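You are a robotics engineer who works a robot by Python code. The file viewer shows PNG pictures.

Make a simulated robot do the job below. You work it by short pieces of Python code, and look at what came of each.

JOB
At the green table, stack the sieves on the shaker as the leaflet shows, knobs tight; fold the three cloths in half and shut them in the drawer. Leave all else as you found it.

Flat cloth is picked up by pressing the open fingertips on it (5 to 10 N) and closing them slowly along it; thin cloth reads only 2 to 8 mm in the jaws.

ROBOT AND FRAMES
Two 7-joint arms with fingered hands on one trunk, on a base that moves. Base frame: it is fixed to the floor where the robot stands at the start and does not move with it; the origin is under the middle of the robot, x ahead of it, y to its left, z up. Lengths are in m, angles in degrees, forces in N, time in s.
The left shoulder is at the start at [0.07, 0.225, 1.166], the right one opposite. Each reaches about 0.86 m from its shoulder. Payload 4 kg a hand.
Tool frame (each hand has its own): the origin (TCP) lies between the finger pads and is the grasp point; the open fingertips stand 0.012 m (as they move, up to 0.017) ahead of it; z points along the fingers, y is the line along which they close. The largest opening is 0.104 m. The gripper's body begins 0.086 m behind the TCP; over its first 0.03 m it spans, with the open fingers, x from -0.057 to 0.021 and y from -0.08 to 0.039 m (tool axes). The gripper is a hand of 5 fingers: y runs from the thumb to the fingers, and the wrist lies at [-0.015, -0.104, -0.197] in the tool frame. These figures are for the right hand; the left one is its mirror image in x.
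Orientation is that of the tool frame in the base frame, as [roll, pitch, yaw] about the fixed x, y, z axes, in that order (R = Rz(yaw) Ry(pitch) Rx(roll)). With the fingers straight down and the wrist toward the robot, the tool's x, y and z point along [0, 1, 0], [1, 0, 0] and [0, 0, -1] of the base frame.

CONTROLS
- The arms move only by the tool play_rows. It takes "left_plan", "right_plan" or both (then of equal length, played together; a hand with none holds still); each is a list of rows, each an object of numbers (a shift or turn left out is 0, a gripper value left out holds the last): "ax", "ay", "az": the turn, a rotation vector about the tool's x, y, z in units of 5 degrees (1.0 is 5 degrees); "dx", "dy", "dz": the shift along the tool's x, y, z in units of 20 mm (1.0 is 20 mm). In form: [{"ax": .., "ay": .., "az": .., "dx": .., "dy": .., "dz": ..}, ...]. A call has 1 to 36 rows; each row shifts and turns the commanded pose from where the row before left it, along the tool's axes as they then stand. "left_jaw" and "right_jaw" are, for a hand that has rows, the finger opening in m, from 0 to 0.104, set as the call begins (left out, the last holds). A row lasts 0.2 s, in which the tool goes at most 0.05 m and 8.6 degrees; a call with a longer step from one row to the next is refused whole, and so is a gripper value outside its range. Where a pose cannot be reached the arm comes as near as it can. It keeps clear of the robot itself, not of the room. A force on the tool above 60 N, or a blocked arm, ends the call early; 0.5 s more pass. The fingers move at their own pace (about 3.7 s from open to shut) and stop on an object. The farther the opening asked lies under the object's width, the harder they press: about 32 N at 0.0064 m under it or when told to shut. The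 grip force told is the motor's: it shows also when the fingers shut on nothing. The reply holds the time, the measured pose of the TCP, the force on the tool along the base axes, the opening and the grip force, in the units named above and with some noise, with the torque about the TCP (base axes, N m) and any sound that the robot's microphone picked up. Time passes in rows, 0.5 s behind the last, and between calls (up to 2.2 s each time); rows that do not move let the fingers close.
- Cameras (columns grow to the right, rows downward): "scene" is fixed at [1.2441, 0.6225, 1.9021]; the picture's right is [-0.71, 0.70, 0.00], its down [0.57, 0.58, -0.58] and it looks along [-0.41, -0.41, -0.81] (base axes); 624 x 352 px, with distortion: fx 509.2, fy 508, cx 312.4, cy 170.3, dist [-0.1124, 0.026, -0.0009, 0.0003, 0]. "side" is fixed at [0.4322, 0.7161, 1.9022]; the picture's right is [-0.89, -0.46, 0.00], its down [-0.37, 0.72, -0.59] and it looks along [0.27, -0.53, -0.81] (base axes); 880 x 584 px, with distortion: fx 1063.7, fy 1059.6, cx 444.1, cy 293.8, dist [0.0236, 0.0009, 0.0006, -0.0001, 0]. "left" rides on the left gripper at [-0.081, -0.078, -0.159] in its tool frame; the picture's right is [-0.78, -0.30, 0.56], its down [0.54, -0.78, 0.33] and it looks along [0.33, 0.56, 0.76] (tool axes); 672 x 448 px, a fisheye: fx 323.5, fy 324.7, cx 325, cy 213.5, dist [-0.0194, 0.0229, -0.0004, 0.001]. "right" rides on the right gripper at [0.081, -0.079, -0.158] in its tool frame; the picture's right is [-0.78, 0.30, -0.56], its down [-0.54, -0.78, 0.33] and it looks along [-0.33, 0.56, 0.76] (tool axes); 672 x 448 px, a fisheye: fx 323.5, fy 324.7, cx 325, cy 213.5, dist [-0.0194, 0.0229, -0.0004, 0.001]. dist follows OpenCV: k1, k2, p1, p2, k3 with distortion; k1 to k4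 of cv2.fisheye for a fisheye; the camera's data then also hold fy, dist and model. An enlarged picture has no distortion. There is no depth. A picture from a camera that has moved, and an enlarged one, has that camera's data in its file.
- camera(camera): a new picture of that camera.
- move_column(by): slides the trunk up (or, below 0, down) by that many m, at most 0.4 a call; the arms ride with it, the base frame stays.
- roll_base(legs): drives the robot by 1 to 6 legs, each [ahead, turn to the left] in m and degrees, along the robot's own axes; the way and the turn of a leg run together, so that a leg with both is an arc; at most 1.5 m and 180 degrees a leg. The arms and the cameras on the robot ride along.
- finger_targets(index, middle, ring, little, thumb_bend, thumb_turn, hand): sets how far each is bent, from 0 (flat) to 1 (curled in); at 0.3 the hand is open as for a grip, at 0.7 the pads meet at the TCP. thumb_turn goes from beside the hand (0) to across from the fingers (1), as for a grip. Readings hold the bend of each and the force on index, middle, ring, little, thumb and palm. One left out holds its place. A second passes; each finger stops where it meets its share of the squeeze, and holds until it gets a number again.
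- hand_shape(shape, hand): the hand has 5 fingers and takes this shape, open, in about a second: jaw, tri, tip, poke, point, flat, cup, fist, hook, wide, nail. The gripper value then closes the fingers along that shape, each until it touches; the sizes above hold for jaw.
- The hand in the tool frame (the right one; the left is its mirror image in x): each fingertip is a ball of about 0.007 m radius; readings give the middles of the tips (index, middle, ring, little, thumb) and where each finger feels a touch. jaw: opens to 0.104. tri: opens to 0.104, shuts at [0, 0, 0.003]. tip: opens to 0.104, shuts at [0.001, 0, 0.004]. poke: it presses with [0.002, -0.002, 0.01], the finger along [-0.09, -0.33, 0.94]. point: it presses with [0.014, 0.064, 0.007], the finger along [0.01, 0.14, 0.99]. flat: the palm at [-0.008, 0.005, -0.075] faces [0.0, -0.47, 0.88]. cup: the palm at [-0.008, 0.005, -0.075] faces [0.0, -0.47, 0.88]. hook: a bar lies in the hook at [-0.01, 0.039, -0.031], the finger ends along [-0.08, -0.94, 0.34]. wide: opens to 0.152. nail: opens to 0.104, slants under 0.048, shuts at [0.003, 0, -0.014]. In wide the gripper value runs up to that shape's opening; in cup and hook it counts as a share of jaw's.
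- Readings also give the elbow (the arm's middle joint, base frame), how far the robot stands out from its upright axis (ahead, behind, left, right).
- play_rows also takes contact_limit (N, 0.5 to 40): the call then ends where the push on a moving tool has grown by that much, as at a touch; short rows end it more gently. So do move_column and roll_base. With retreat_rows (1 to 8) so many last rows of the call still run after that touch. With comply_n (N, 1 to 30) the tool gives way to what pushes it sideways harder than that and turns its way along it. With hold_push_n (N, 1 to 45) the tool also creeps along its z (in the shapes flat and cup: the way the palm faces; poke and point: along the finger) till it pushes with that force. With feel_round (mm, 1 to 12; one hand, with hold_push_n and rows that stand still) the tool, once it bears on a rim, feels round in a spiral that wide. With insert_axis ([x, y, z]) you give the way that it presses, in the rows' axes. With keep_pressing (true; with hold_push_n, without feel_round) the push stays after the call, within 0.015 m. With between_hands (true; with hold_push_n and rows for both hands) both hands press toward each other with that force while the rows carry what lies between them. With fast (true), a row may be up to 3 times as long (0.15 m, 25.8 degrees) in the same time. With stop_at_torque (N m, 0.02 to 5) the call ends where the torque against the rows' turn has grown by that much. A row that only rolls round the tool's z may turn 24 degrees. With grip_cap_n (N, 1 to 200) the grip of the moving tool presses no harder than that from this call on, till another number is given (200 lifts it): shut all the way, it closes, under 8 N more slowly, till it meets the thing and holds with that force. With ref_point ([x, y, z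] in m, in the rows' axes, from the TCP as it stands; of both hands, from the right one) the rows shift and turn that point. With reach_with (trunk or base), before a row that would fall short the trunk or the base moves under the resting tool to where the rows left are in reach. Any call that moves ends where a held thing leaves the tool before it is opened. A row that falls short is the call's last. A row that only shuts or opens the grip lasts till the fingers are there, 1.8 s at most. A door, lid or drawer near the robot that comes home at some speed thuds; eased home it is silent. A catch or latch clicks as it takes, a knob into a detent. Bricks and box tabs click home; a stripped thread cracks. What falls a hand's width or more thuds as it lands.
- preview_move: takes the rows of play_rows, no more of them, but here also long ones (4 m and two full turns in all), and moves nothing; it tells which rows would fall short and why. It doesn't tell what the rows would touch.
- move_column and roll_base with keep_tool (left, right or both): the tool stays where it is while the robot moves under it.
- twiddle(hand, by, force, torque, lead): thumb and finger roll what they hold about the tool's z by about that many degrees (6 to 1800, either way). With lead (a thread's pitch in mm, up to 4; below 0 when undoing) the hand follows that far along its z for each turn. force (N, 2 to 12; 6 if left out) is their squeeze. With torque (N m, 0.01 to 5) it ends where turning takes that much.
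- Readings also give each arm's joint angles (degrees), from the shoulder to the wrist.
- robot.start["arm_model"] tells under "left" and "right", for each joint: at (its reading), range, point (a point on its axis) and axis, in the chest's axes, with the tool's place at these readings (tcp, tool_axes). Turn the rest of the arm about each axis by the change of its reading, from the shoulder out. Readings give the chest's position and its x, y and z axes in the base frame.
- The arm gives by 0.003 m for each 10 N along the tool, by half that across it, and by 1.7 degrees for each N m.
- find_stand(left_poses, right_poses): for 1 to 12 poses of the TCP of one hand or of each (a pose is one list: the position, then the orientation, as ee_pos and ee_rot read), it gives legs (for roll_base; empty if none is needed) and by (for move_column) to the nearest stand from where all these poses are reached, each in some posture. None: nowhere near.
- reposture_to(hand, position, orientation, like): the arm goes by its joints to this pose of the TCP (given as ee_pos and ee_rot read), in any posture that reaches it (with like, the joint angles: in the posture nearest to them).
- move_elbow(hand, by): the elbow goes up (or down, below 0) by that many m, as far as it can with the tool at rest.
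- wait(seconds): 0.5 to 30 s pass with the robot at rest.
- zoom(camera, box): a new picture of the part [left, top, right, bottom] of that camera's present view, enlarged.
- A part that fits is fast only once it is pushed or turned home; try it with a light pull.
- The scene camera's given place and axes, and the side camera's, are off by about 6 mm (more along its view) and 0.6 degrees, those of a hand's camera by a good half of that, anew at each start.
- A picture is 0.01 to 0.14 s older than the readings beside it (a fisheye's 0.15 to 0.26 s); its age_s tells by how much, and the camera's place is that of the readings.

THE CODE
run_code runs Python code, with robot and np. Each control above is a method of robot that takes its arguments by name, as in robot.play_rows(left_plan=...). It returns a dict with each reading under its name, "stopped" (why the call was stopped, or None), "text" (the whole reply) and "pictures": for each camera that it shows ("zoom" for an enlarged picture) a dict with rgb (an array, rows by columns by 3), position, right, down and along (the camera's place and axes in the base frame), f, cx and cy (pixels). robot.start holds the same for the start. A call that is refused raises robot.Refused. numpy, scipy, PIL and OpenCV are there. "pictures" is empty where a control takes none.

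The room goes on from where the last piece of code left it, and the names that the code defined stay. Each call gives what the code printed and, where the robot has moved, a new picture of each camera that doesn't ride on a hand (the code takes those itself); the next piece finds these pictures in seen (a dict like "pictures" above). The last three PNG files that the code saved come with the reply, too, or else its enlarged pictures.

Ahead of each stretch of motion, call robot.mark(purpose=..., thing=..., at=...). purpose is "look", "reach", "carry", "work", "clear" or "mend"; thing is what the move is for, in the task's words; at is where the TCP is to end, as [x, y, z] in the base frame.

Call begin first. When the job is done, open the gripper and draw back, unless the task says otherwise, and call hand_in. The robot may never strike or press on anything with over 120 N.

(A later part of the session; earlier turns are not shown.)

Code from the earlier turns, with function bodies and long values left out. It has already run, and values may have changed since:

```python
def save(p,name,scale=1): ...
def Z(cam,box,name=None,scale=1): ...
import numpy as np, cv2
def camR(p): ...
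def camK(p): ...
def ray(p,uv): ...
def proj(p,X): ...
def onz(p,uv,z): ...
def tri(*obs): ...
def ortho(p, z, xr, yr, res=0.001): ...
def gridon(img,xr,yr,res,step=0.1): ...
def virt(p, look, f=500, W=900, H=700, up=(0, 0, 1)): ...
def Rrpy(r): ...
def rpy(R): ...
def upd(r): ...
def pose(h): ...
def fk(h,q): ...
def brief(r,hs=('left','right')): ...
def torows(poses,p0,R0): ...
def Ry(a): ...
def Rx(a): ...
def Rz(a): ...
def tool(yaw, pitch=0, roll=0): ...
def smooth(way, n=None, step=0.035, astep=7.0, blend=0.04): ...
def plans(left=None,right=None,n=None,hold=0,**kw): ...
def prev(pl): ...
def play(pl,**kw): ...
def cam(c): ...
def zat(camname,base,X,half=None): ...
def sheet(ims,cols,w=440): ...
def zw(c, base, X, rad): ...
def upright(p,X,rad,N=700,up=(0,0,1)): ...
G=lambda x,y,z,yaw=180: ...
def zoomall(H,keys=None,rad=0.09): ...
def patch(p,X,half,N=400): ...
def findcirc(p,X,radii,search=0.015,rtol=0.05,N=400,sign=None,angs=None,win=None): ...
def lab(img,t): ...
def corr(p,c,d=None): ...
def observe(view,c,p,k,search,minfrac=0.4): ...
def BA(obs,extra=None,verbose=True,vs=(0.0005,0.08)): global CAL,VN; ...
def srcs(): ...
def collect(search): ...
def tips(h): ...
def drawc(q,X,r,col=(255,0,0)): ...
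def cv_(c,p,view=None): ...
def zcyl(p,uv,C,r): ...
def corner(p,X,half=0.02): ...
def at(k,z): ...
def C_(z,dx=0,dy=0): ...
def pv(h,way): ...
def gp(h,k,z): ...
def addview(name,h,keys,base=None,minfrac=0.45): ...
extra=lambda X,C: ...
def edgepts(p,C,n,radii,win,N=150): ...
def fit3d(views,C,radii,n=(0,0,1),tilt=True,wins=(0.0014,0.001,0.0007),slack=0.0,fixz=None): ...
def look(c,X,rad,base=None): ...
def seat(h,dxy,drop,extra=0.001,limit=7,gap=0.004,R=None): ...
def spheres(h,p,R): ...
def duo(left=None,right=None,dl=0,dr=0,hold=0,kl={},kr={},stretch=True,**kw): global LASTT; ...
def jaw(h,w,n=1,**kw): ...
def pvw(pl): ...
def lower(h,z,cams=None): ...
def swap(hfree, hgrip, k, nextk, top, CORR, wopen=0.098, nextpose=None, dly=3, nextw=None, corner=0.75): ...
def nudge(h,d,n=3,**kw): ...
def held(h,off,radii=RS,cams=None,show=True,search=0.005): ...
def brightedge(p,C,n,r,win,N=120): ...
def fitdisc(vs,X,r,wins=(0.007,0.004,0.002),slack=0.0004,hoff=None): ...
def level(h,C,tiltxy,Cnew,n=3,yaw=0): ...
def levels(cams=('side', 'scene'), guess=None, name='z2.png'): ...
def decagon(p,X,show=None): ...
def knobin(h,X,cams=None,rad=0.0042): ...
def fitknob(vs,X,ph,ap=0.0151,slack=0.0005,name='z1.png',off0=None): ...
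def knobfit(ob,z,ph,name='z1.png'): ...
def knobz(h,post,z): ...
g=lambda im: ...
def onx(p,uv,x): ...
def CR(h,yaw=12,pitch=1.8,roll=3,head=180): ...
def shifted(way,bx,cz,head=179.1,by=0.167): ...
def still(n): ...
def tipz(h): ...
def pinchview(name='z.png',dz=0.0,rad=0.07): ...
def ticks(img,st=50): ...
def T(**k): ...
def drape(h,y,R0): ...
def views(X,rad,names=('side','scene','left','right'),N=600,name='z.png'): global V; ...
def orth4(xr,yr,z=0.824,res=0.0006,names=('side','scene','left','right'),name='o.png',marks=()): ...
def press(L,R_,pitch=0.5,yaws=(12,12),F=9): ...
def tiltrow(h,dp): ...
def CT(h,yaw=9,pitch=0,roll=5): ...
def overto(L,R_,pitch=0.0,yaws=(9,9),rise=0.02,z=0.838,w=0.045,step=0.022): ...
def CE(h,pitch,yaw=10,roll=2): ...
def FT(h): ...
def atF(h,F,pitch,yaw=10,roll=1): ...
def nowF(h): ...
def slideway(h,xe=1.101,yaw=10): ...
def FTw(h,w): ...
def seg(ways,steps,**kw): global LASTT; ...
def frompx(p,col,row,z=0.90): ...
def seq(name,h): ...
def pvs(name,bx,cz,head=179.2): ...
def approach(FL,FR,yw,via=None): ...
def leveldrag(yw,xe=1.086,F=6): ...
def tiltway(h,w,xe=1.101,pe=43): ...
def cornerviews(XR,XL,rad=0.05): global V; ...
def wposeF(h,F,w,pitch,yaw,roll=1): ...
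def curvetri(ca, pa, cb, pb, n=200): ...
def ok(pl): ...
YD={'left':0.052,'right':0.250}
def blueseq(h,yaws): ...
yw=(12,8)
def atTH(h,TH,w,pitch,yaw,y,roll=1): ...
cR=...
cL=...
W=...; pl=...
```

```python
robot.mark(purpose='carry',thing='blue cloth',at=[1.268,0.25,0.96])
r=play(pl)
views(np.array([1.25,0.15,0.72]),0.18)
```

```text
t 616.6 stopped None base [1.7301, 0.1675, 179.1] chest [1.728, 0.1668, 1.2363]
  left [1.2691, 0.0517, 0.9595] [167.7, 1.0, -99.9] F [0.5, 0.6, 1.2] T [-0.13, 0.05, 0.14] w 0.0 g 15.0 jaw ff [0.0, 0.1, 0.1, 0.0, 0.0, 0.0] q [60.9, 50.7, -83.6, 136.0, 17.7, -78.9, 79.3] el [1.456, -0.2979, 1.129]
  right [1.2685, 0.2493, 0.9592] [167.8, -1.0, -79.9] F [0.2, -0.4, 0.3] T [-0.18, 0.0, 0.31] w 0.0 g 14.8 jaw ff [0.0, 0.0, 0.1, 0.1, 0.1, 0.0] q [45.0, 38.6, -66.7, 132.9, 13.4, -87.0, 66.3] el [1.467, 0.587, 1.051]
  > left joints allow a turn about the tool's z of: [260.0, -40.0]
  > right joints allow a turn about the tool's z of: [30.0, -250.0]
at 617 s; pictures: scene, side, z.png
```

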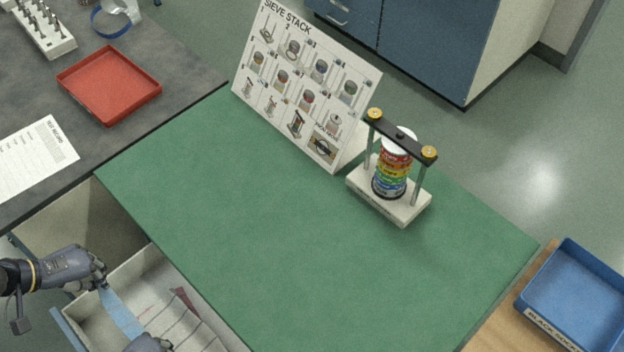

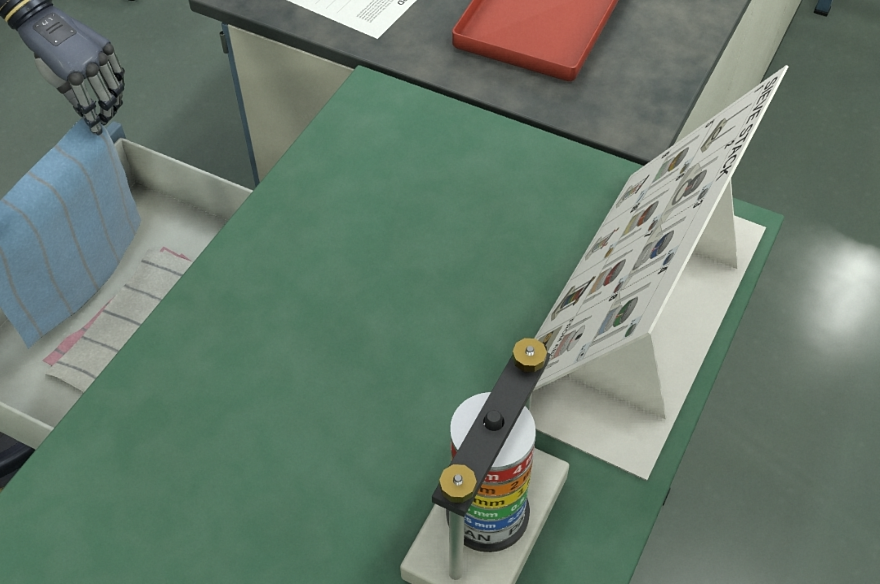

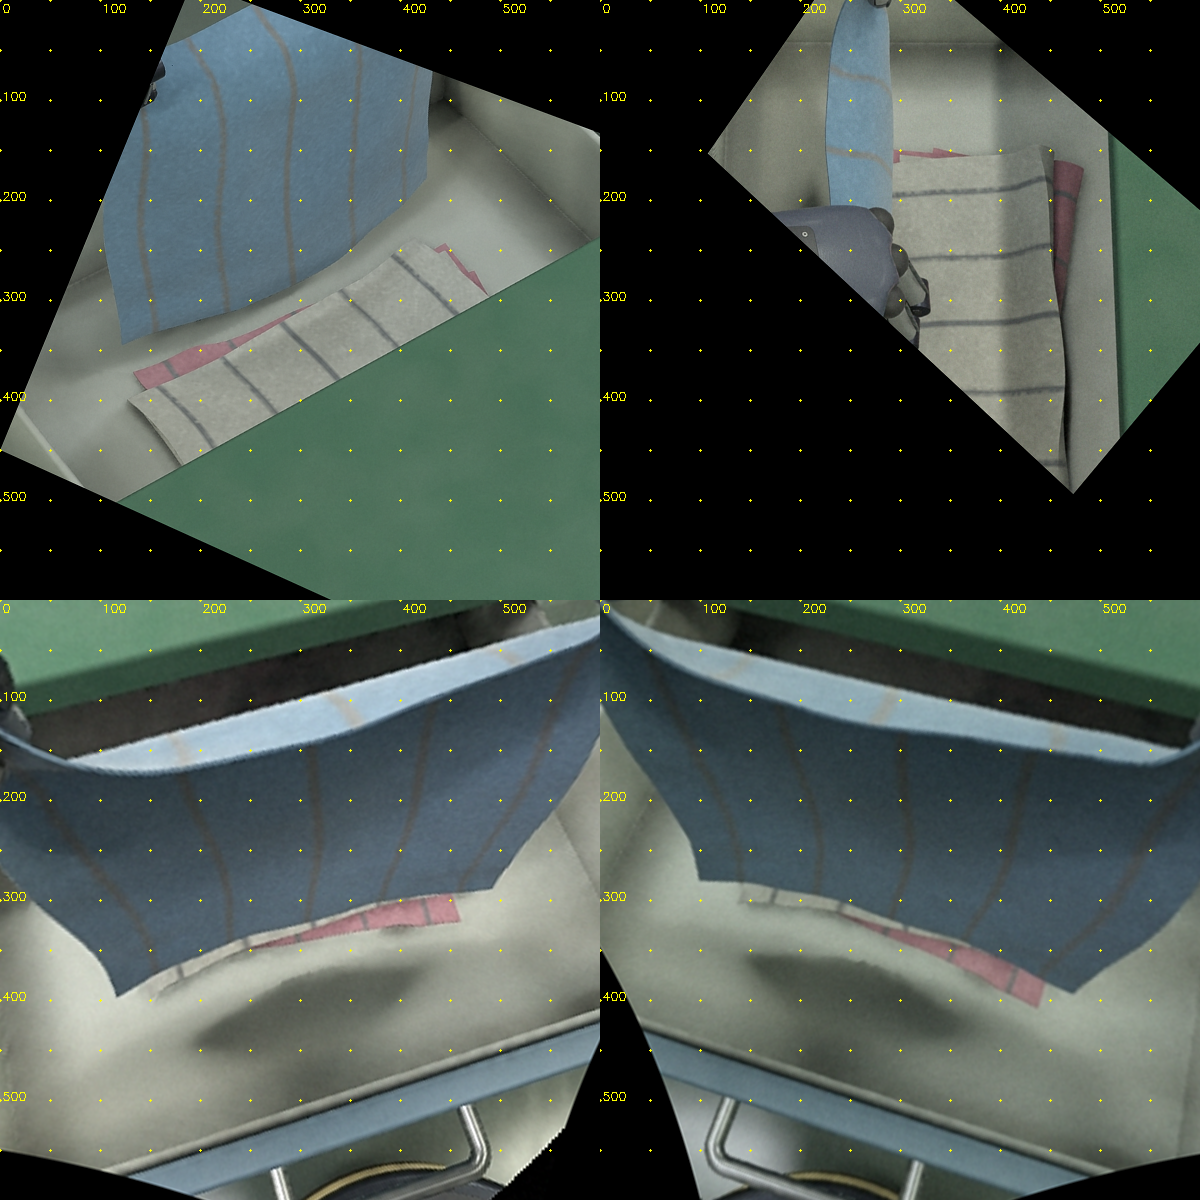

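```python
print('L corner',T(left=(117,396),right=(100,280),side=(427,178)))
print('R corner',T(left=(493,288),right=(474,393),side=(122,343)))
for a,b,c in (((156,377),(143,281),(404,202)),((232,342),(218,294),(352,246)),((311,319),(296,314),(293,284)),((384,302),(367,340),(227,312)),((458,292),(444,375),(156,332))):
    print(T(left=a,right=b,side=c))
print('white',T(left=(247,347),right=(240,310),side=(343,290)),T(left=(314,324),right=(305,329),side=(285,321)))
```

```text
L corner (array([1.281, 0.025, 0.734]), array([0.0011, 0.0006, 0.0008]))
R corner (array([1.28 , 0.27 , 0.729]), array([0.0019, 0.0007, 0.0015]))
(array([1.274, 0.049, 0.731]), array([0.0024, 0.0022, 0.0012]))
(array([1.265, 0.099, 0.726]), array([0.0019, 0.001 , 0.0012]))
(array([1.263, 0.15 , 0.724]), array([0.0036, 0.0015, 0.003 ]))
(array([1.267, 0.199, 0.725]), array([0.0032, 0.0013, 0.0023]))
(array([1.276, 0.248, 0.729]), array([0.0024, 0.0022, 0.0023]))
white (array([1.261, 0.108, 0.691]), array([0.0015, 0.0014, 0.0006])) (array([1.26 , 0.157, 0.693]), array([0.0008, 0.0001, 0.0008]))
at 617 s; pictures: none, as the robot has not moved
```

```python
W={h:[[((1.263,YD[h],0.94),CE(h,12,10,1)),((1.254,YD[h],0.921),CE(h,13,10,1)),((1.154,YD[h],0.822),CE(h,28,10,1))]] for h in ('left','right')}
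pl=seg(W,[0.013],blend=0.01)
if ok(pl):
    robot.mark(purpose='work',thing='blue cloth',at=[1.154,0.25,0.822])
    r=play(pl)
    views(np.array([1.22,0.15,0.72]),0.18)
    orth4((1.08,1.36),(-0.04,0.34),z=0.695,res=0.0006)
```

```text
rows 15 gap 0.025
every row is in reach
left fingertips at the last pose, as now bent (base frame): [[1.146, 0.059, 0.821], [1.15, 0.04, 0.818], [1.149, 0.024, 0.821], [1.151, 0.009, 0.833], [1.155, 0.051, 0.818]]
right fingertips at the last pose, as now bent (base frame): [[1.149, 0.247, 0.821], [1.147, 0.261, 0.82], [1.149, 0.279, 0.822], [1.15, 0.294, 0.833], [1.158, 0.254, 0.816]]
t 620.6 stopped None base [1.7301, 0.1675, 179.1] chest [1.7281, 0.1669, 1.2349]
  left [1.1548, 0.0518, 0.8217] [151.9, 0.9, -100.0] F [-1.0, -0.3, -1.0] T [0.06, 0.05, -0.06] w 0.0 g 14.9 jaw ff [0.0, 0.1, 0.0, 0.0, 0.1, 0.0] q [45.1, 41.2, -86.0, 101.5, -20.9, -52.1, 94.2] el [1.467, -0.257, 1.051]
  right [1.1534, 0.2505, 0.8228] [152.1, -0.7, -79.9] F [1.8, -0.9, -0.3] T [0.14, 0.14, 0.05] w 0.0 g 14.8 jaw ff [0.0, 0.1, 0.1, 0.0, 0.1, 0.1] q [34.4, 32.9, -70.9, 99.0, -20.1, -50.9, 79.2] el [1.495, 0.558, 1.002]
  > left joints allow a turn about the tool's z of: [320.0, -170.0]
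  > right joints allow a turn about the tool's z of: [110.0, -330.0]
at 621 s; pictures: scene, side, z.png, o.png
```

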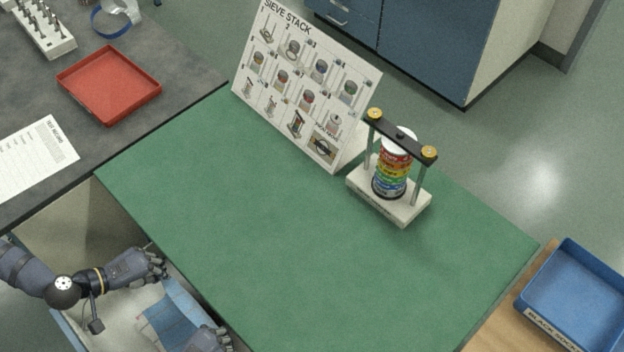

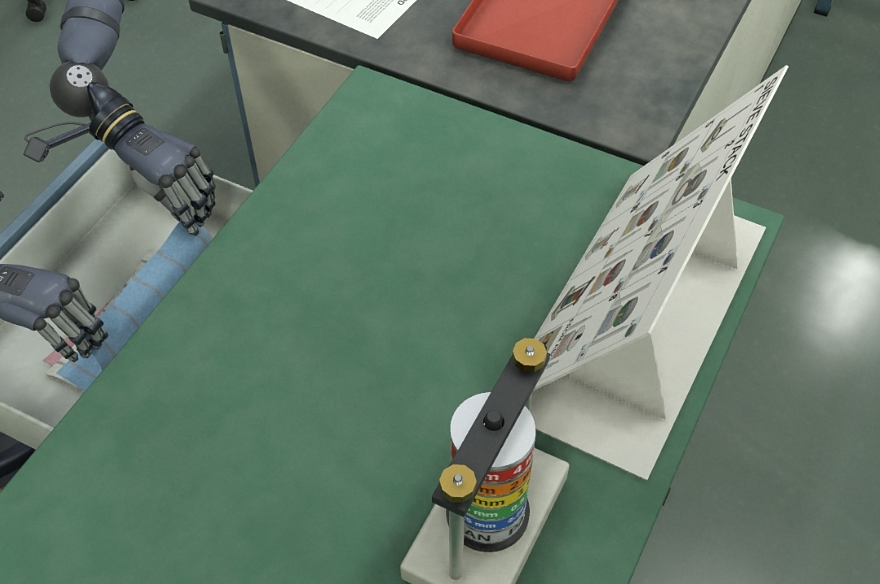

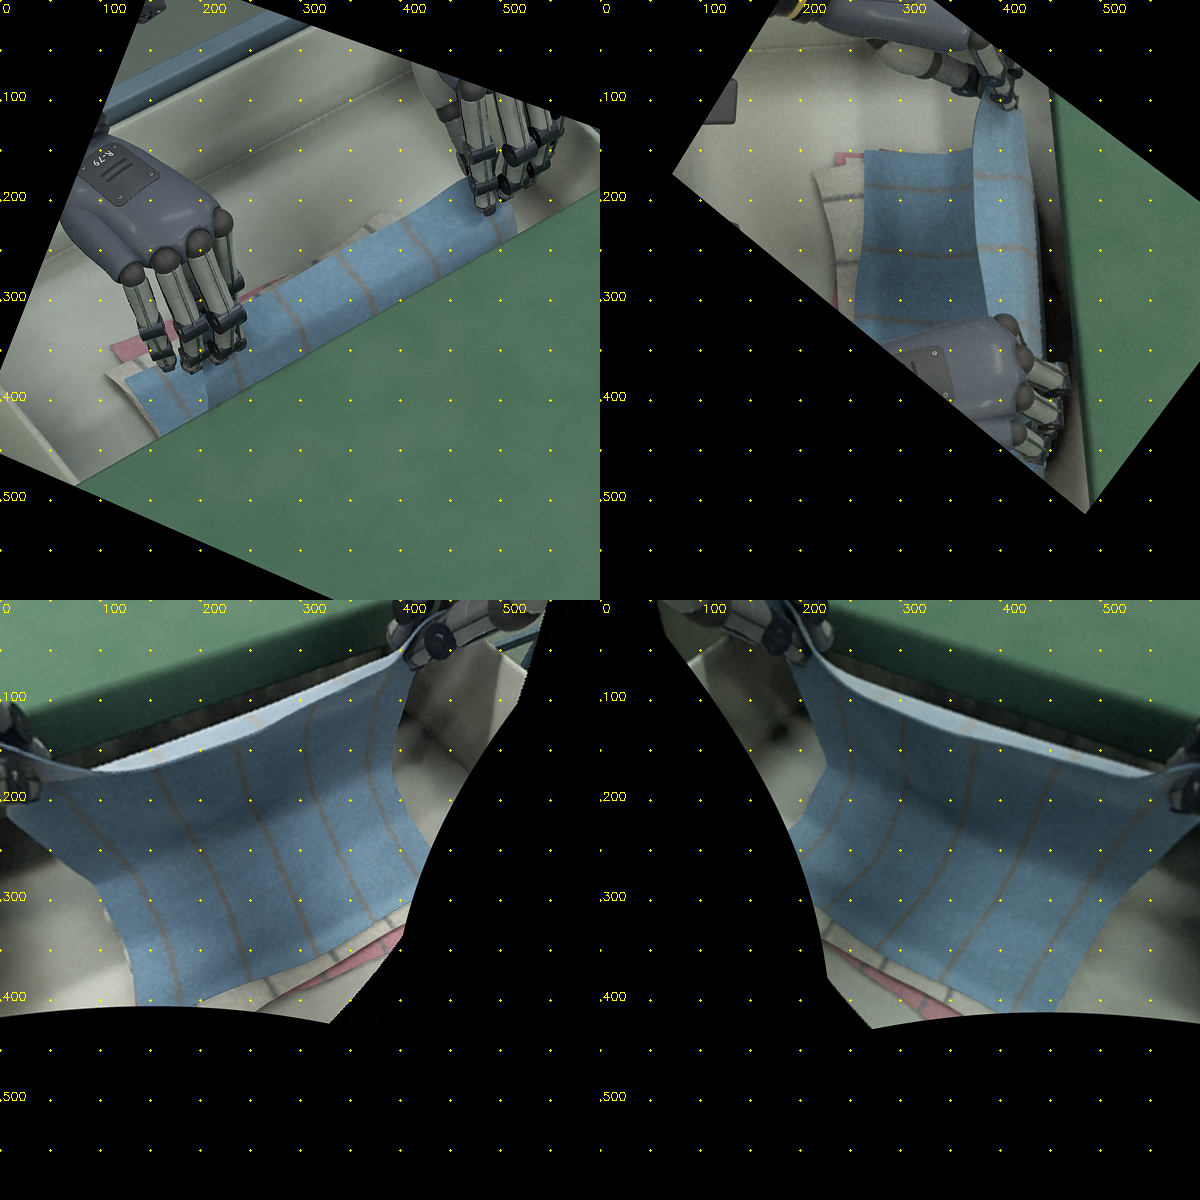

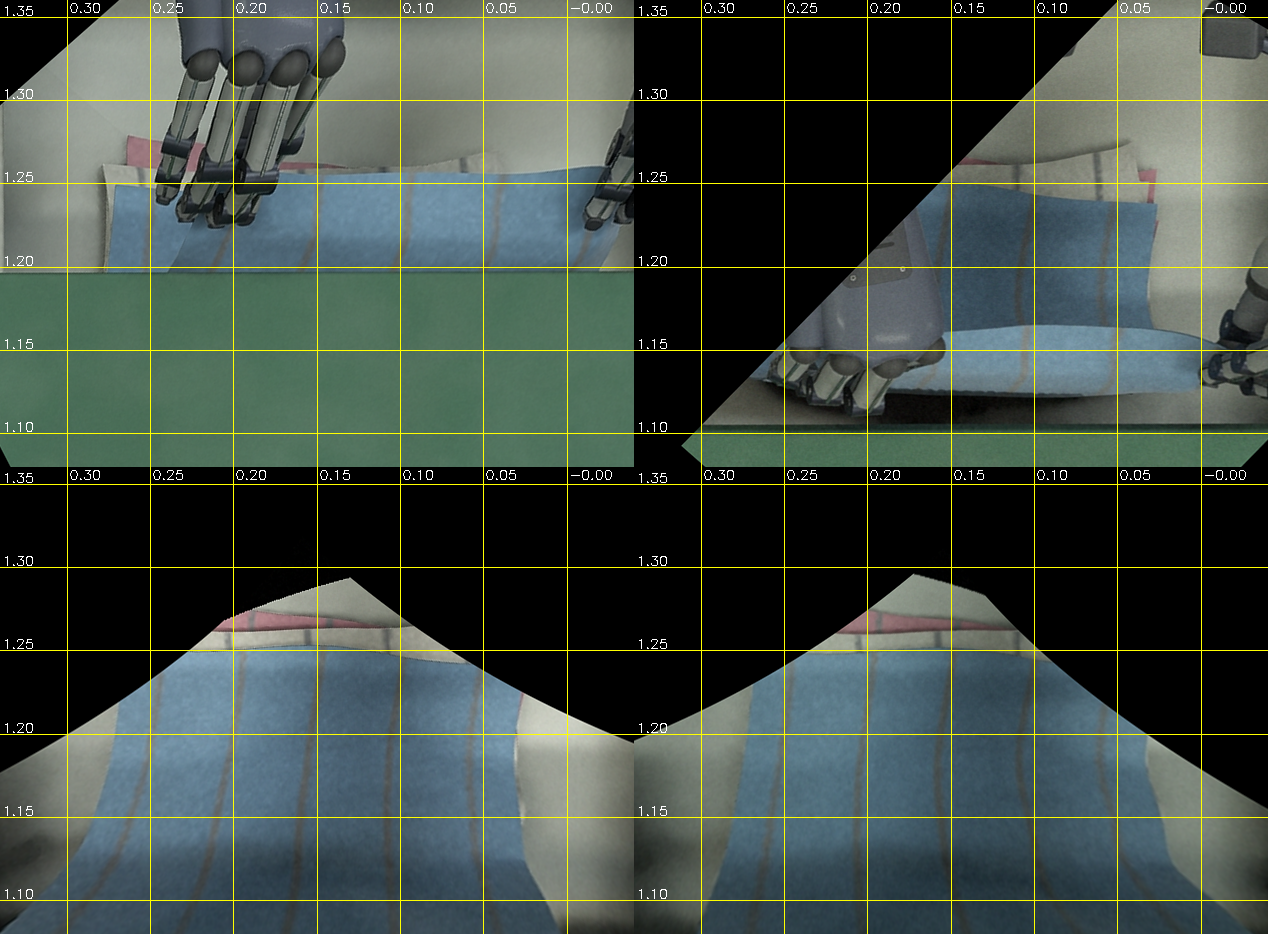

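```python
XF={'left':1.210,'right':1.217}; YD={'left':0.0505,'right':0.2485}
W={h:[[((1.154+(XF[h]-1.154)*0.38,YD[h],0.785),CE(h,23,10,1)),((1.154+(XF[h]-1.154)*0.76,YD[h],0.745),CE(h,17,10,1)),((XF[h],YD[h],0.714),CE(h,14,10,1))]] for h in ('left','right')}
pl=seg(W,[0.013],blend=0.015)
if ok(pl):
    robot.mark(purpose='work',thing='blue cloth',at=[1.217,0.2485,0.714])
    r=play(pl)
    views(np.array([1.20,0.15,0.70]),0.16)
    pinchview('p.png',dz=0.0,rad=0.07)
```

```text
rows 11 gap 0.027
every row is in reach
left fingertips at the last pose, as now bent (base frame): [[1.203, 0.058, 0.711], [1.207, 0.039, 0.71], [1.205, 0.023, 0.713], [1.203, 0.009, 0.726], [1.212, 0.049, 0.711]]
right fingertips at the last pose, as now bent (base frame): [[1.213, 0.245, 0.711], [1.212, 0.259, 0.71], [1.213, 0.276, 0.713], [1.211, 0.291, 0.725], [1.224, 0.251, 0.708]]
t 623.6 stopped None base [1.7301, 0.1675, 179.1] chest [1.7281, 0.1667, 1.2358]
  left [1.2097, 0.0497, 0.7143] [166.1, 0.9, -99.8] F [1.4, -0.4, 0.8] T [-0.05, 0.12, 0.14] w 0.0 g 15.2 jaw ff [0.1, 0.0, 0.1, 0.0, 0.0, 0.0] q [41.4, 37.2, -91.4, 92.7, -13.3, -48.8, 93.5] el [1.472, -0.239, 1.029]
  right [1.2175, 0.248, 0.7137] [165.8, -1.0, -80.1] F [0.5, -0.6, -0.1] T [-0.12, -0.05, 0.09] w 0.0 g 14.8 jaw ff [0.0, 0.0, 0.0, 0.1, 0.1, 0.0] q [29.2, 30.0, -74.9, 91.3, -14.9, -49.4, 78.6] el [1.514, 0.543, 0.98]
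  > left joints allow a turn about the tool's z of: [330.0, -160.0]
  > right joints allow a turn about the tool's z of: [110.0, -330.0]
at 624 s; pictures: scene, side, z.png, p.png
```

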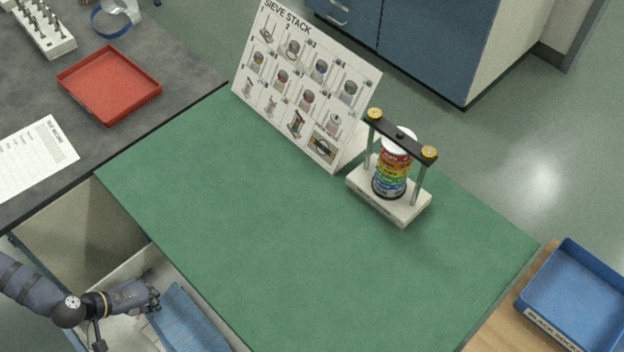

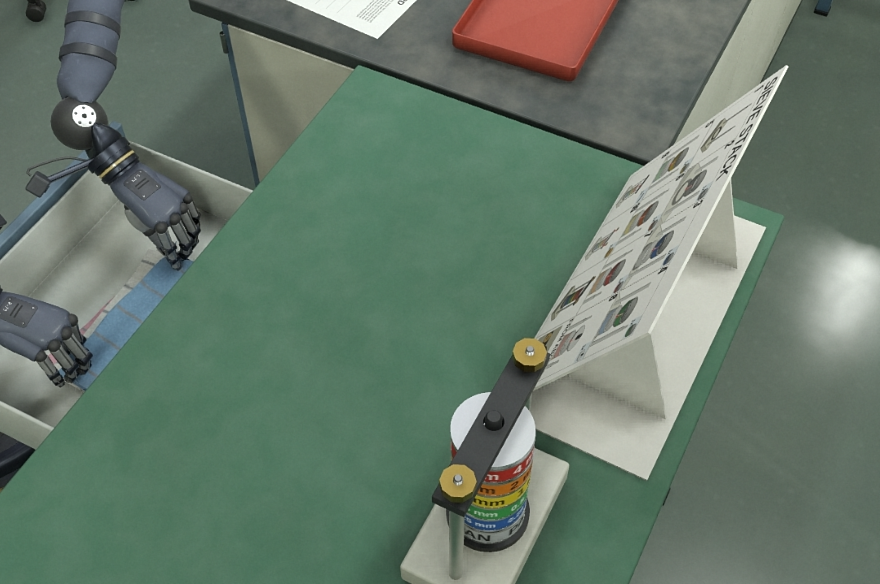

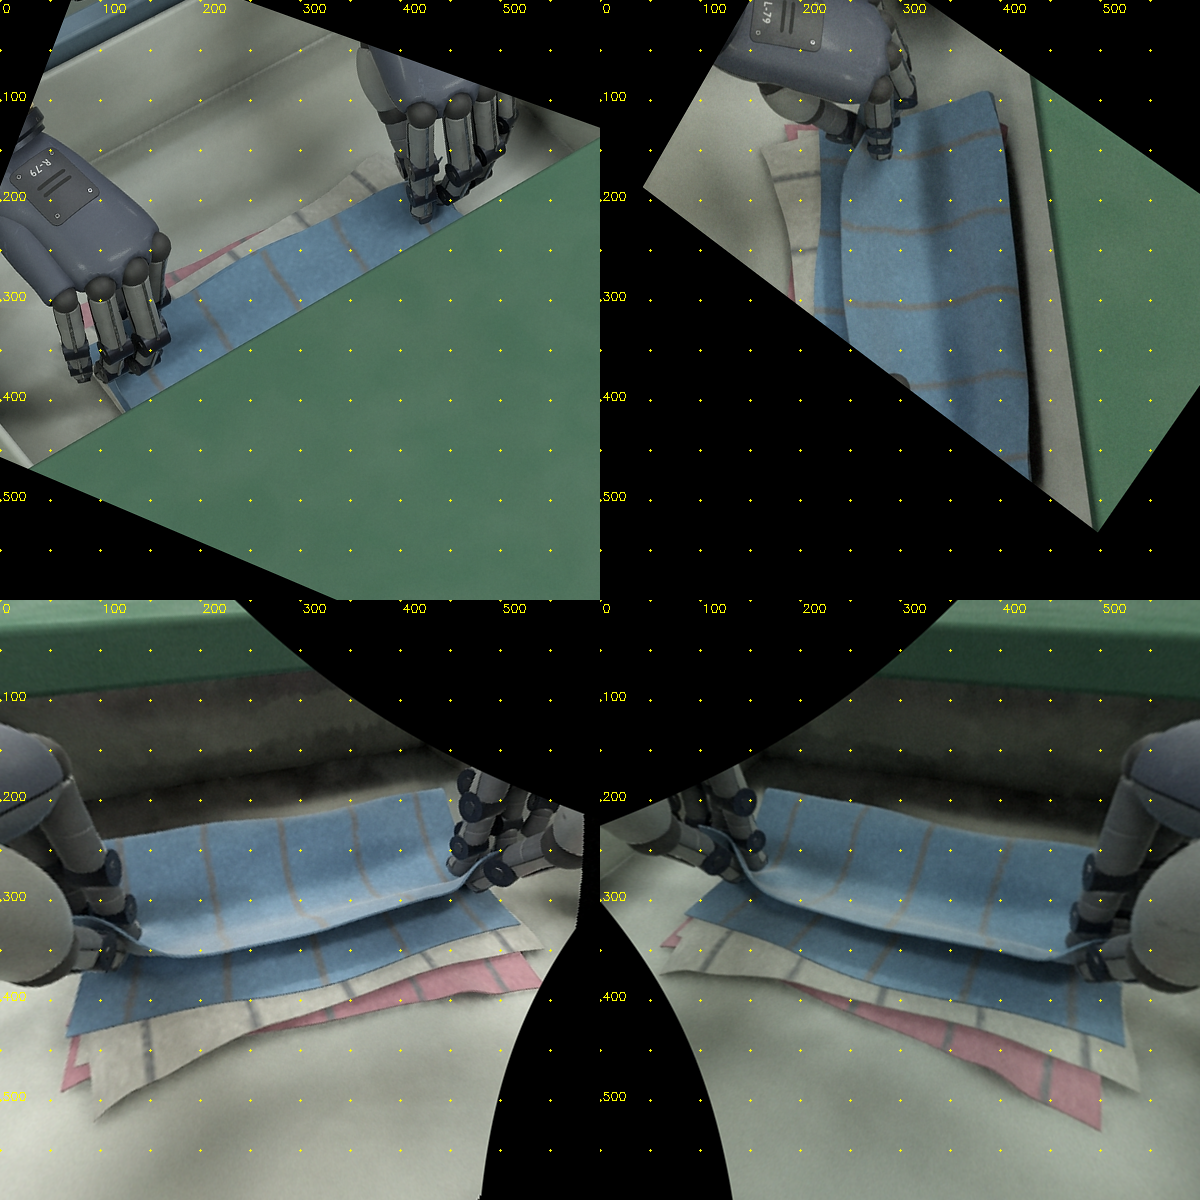

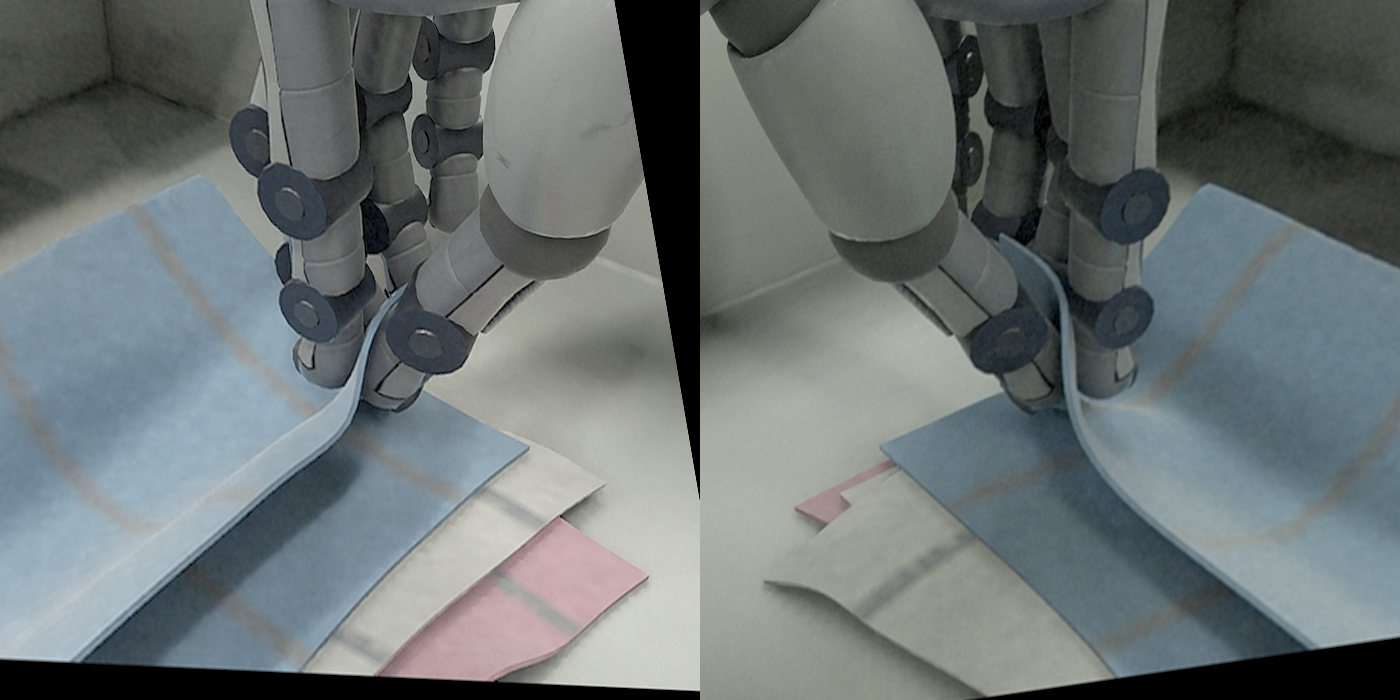

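```python
W={h:[(np.array([XF[h]+dx,YD[h],z]),CE(h,14,10,1)) for dx,z in ((0.0045,0.7135),(0.008,0.713),(0.0115,0.713),(0.015,0.713),(0.019,0.7135))] for h in ('left','right')}
pl={h+'_plan':torows(W[h],*pose(h)) for h in W}
if ok(pl):
    robot.mark(purpose='clear',thing='blue cloth',at=[1.236,0.2485,0.7135])
    r=play(pl,left_jaw=0.03,right_jaw=0.03)
    views(np.array([1.20,0.15,0.70]),0.16)
    pinchview('p.png',dz=0.0,rad=0.07)
    print(tipz('left'),tipz('right'))
```

```text
every row is in reach
left fingertips at the last pose, as now bent (base frame): [[1.221, 0.059, 0.71], [1.226, 0.04, 0.71], [1.224, 0.024, 0.712], [1.223, 0.009, 0.725], [1.231, 0.05, 0.71]]
right fingertips at the last pose, as now bent (base frame): [[1.232, 0.245, 0.711], [1.23, 0.259, 0.71], [1.231, 0.277, 0.713], [1.229, 0.292, 0.725], [1.241, 0.252, 0.708]]
t 624.9 stopped None base [1.7301, 0.1675, 179.1] chest [1.7283, 0.1668, 1.2358]
  left [1.2293, 0.0509, 0.7132] [166.0, 0.9, -100.3] F [-0.2, -0.3, -1.8] T [-0.05, 0.22, -0.11] w 0.0307 g 0.1 jaw ff [0.1, 0.0, 0.0, 0.1, 0.0, 0.0] q [39.4, 38.3, -91.3, 95.6, -15.5, -50.4, 94.0] el [1.481, -0.244, 1.026]
  right [1.2358, 0.2488, 0.7131] [166.0, -1.5, -80.1] F [-0.4, -0.5, -0.3] T [-0.11, -0.14, 0.04] w 0.0319 g 0.0 jaw ff [0.0, 0.0, 0.1, 0.0, 0.0, 0.1] q [27.0, 31.2, -74.7, 94.1, -16.4, -50.6, 79.3] el [1.525, 0.549, 0.978]
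  > left joints allow a turn about the tool's z of: [330.0, -160.0]
  > right joints allow a turn about the tool's z of: [110.0, -330.0]
[[1.2089 0.0611 0.7148]
 [1.2051 0.0435 0.7147]
 [1.2029 0.0269 0.7176]
 [1.2004 0.0112 0.7304]
 [1.2509 0.0467 0.7049]] [[1.2141 0.2386 0.7144]
 [1.212  0.2559 0.714 ]
 [1.2087 0.2717 0.718 ]
 [1.209  0.2875 0.7293]
 [1.2574 0.2518 0.7043]]
at 625 s; pictures: scene, side, z.png, p.png
```

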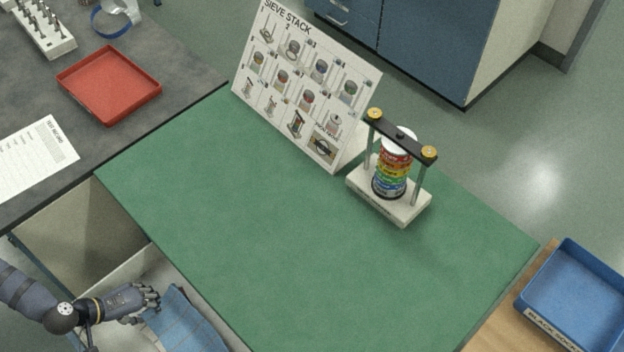

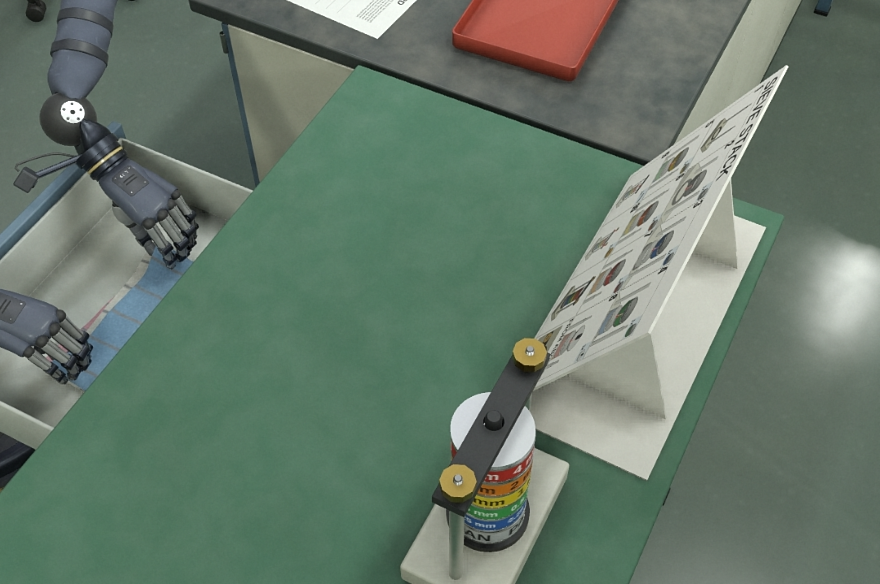

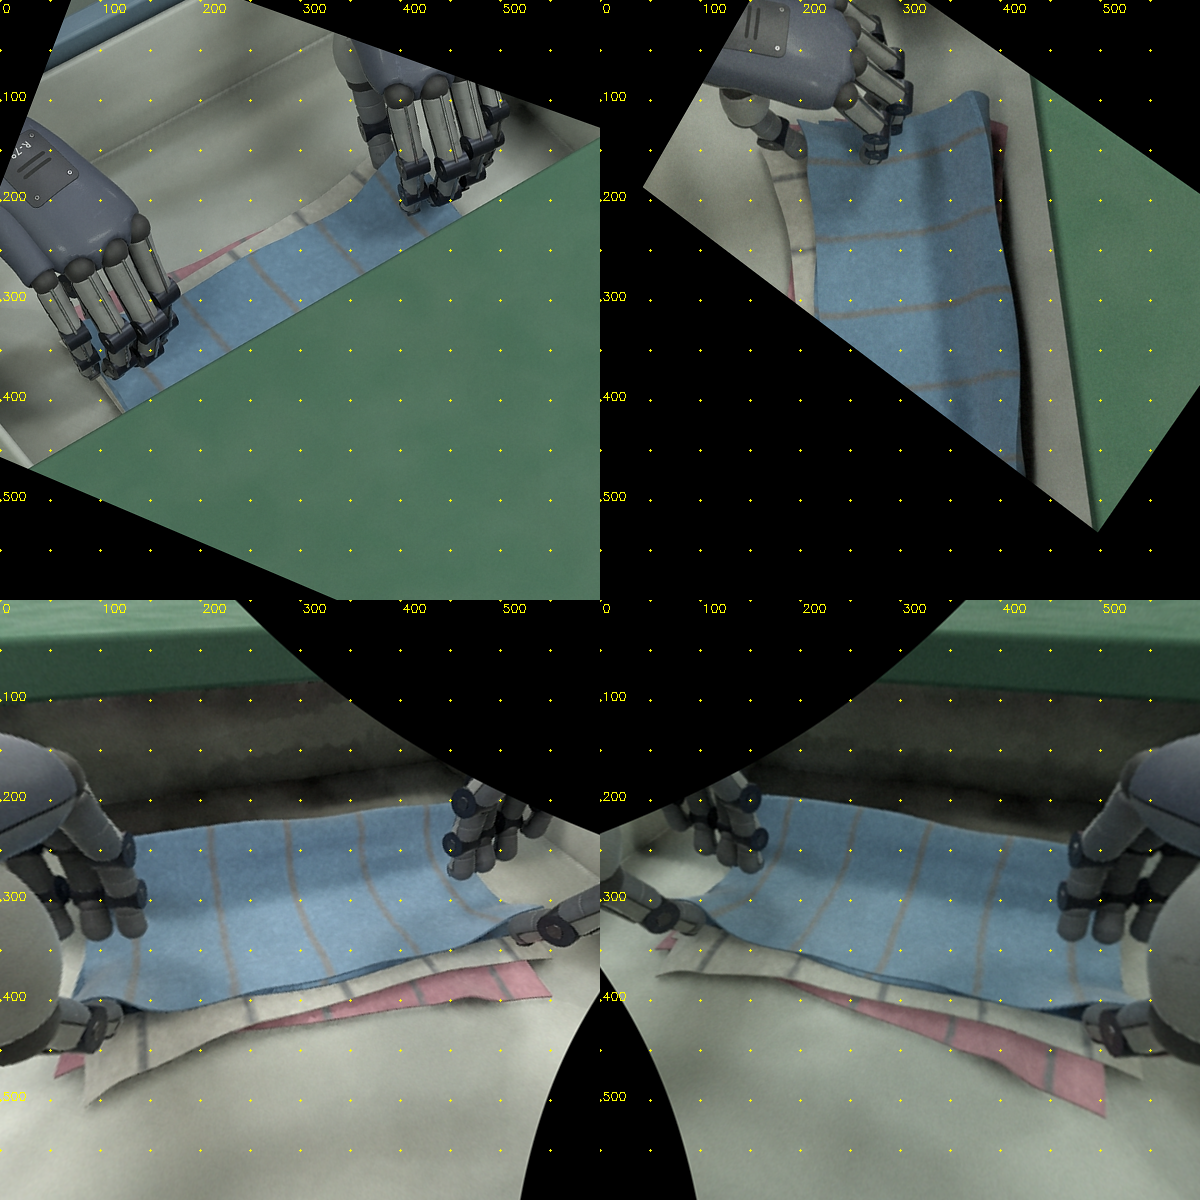

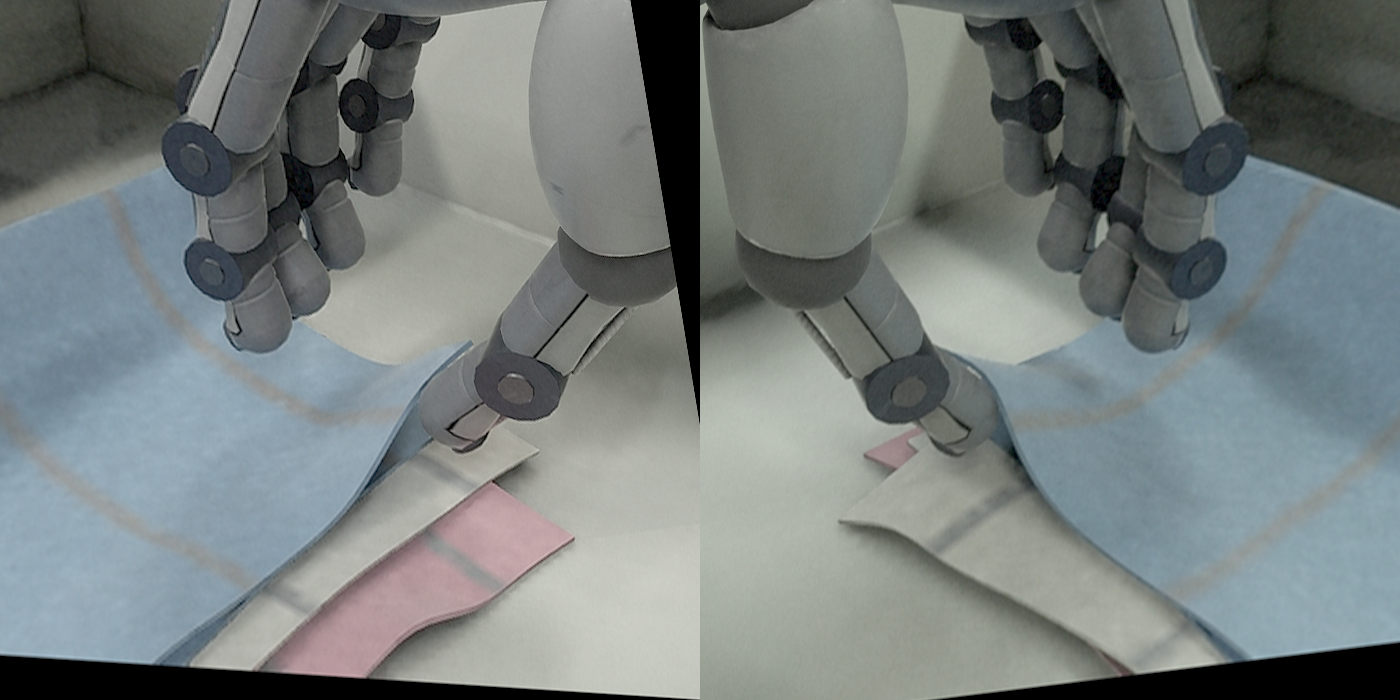

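```python
W={h:[[((XF[h]+0.034,YD[h],0.716),CE(h,13,10,1)),((XF[h]+0.041,YD[h],0.742),CE(h,12,10,1))],[((1.262,YD[h],0.84),CE(h,14,10,1))]] for h in ('left','right')}
pl=seg(W,[0.012,0.03],blend=0.02)
if ok(pl):
    robot.mark(purpose='clear',thing='blue cloth',at=[1.262,0.2485,0.84])
    r=play(pl,left_jaw=0.04,right_jaw=0.04)
    orth4((1.08,1.36),(-0.04,0.34),z=0.697,res=0.0006)
    views(np.array([1.20,0.15,0.70]),0.16)
```

```text
rows 10 gap 0.026
every row is in reach
left fingertips at the last pose, as now bent (base frame): [[1.241, 0.06, 0.842], [1.238, 0.043, 0.842], [1.236, 0.026, 0.845], [1.233, 0.011, 0.857], [1.283, 0.047, 0.832]]
right fingertips at the last pose, as now bent (base frame): [[1.241, 0.238, 0.842], [1.238, 0.255, 0.842], [1.235, 0.271, 0.846], [1.234, 0.286, 0.857], [1.283, 0.252, 0.832]]
t 627.4 stopped None base [1.7301, 0.1675, 179.1] chest [1.728, 0.1669, 1.2352]
  left [1.2622, 0.0501, 0.8404] [166.2, 1.2, -99.8] F [1.2, -0.2, -1.9] T [-0.08, 0.38, 0.01] w 0.0398 g 0.0 jaw ff [0.1, 0.2, 0.0, 0.0, 0.0, 0.1] q [47.7, 48.0, -90.0, 122.2, -3.0, -66.5, 85.9] el [1.479, -0.287, 1.076]
  right [1.2624, 0.2477, 0.8401] [166.1, -1.0, -79.7] F [0.2, 0.5, -1.2] T [-0.38, 0.07, -0.08] w 0.0409 g 0.1 jaw ff [0.1, 0.0, 0.0, 0.0, 0.1, 0.0] q [33.5, 38.5, -73.3, 119.5, -4.2, -69.5, 71.3] el [1.509, 0.585, 1.013]
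  > left joints allow a turn about the tool's z of: [80.0, -90.0]
  > right joints allow a turn about the tool's z of: [90.0, -70.0]
at 627 s; pictures: scene, side, o.png, z.png
```

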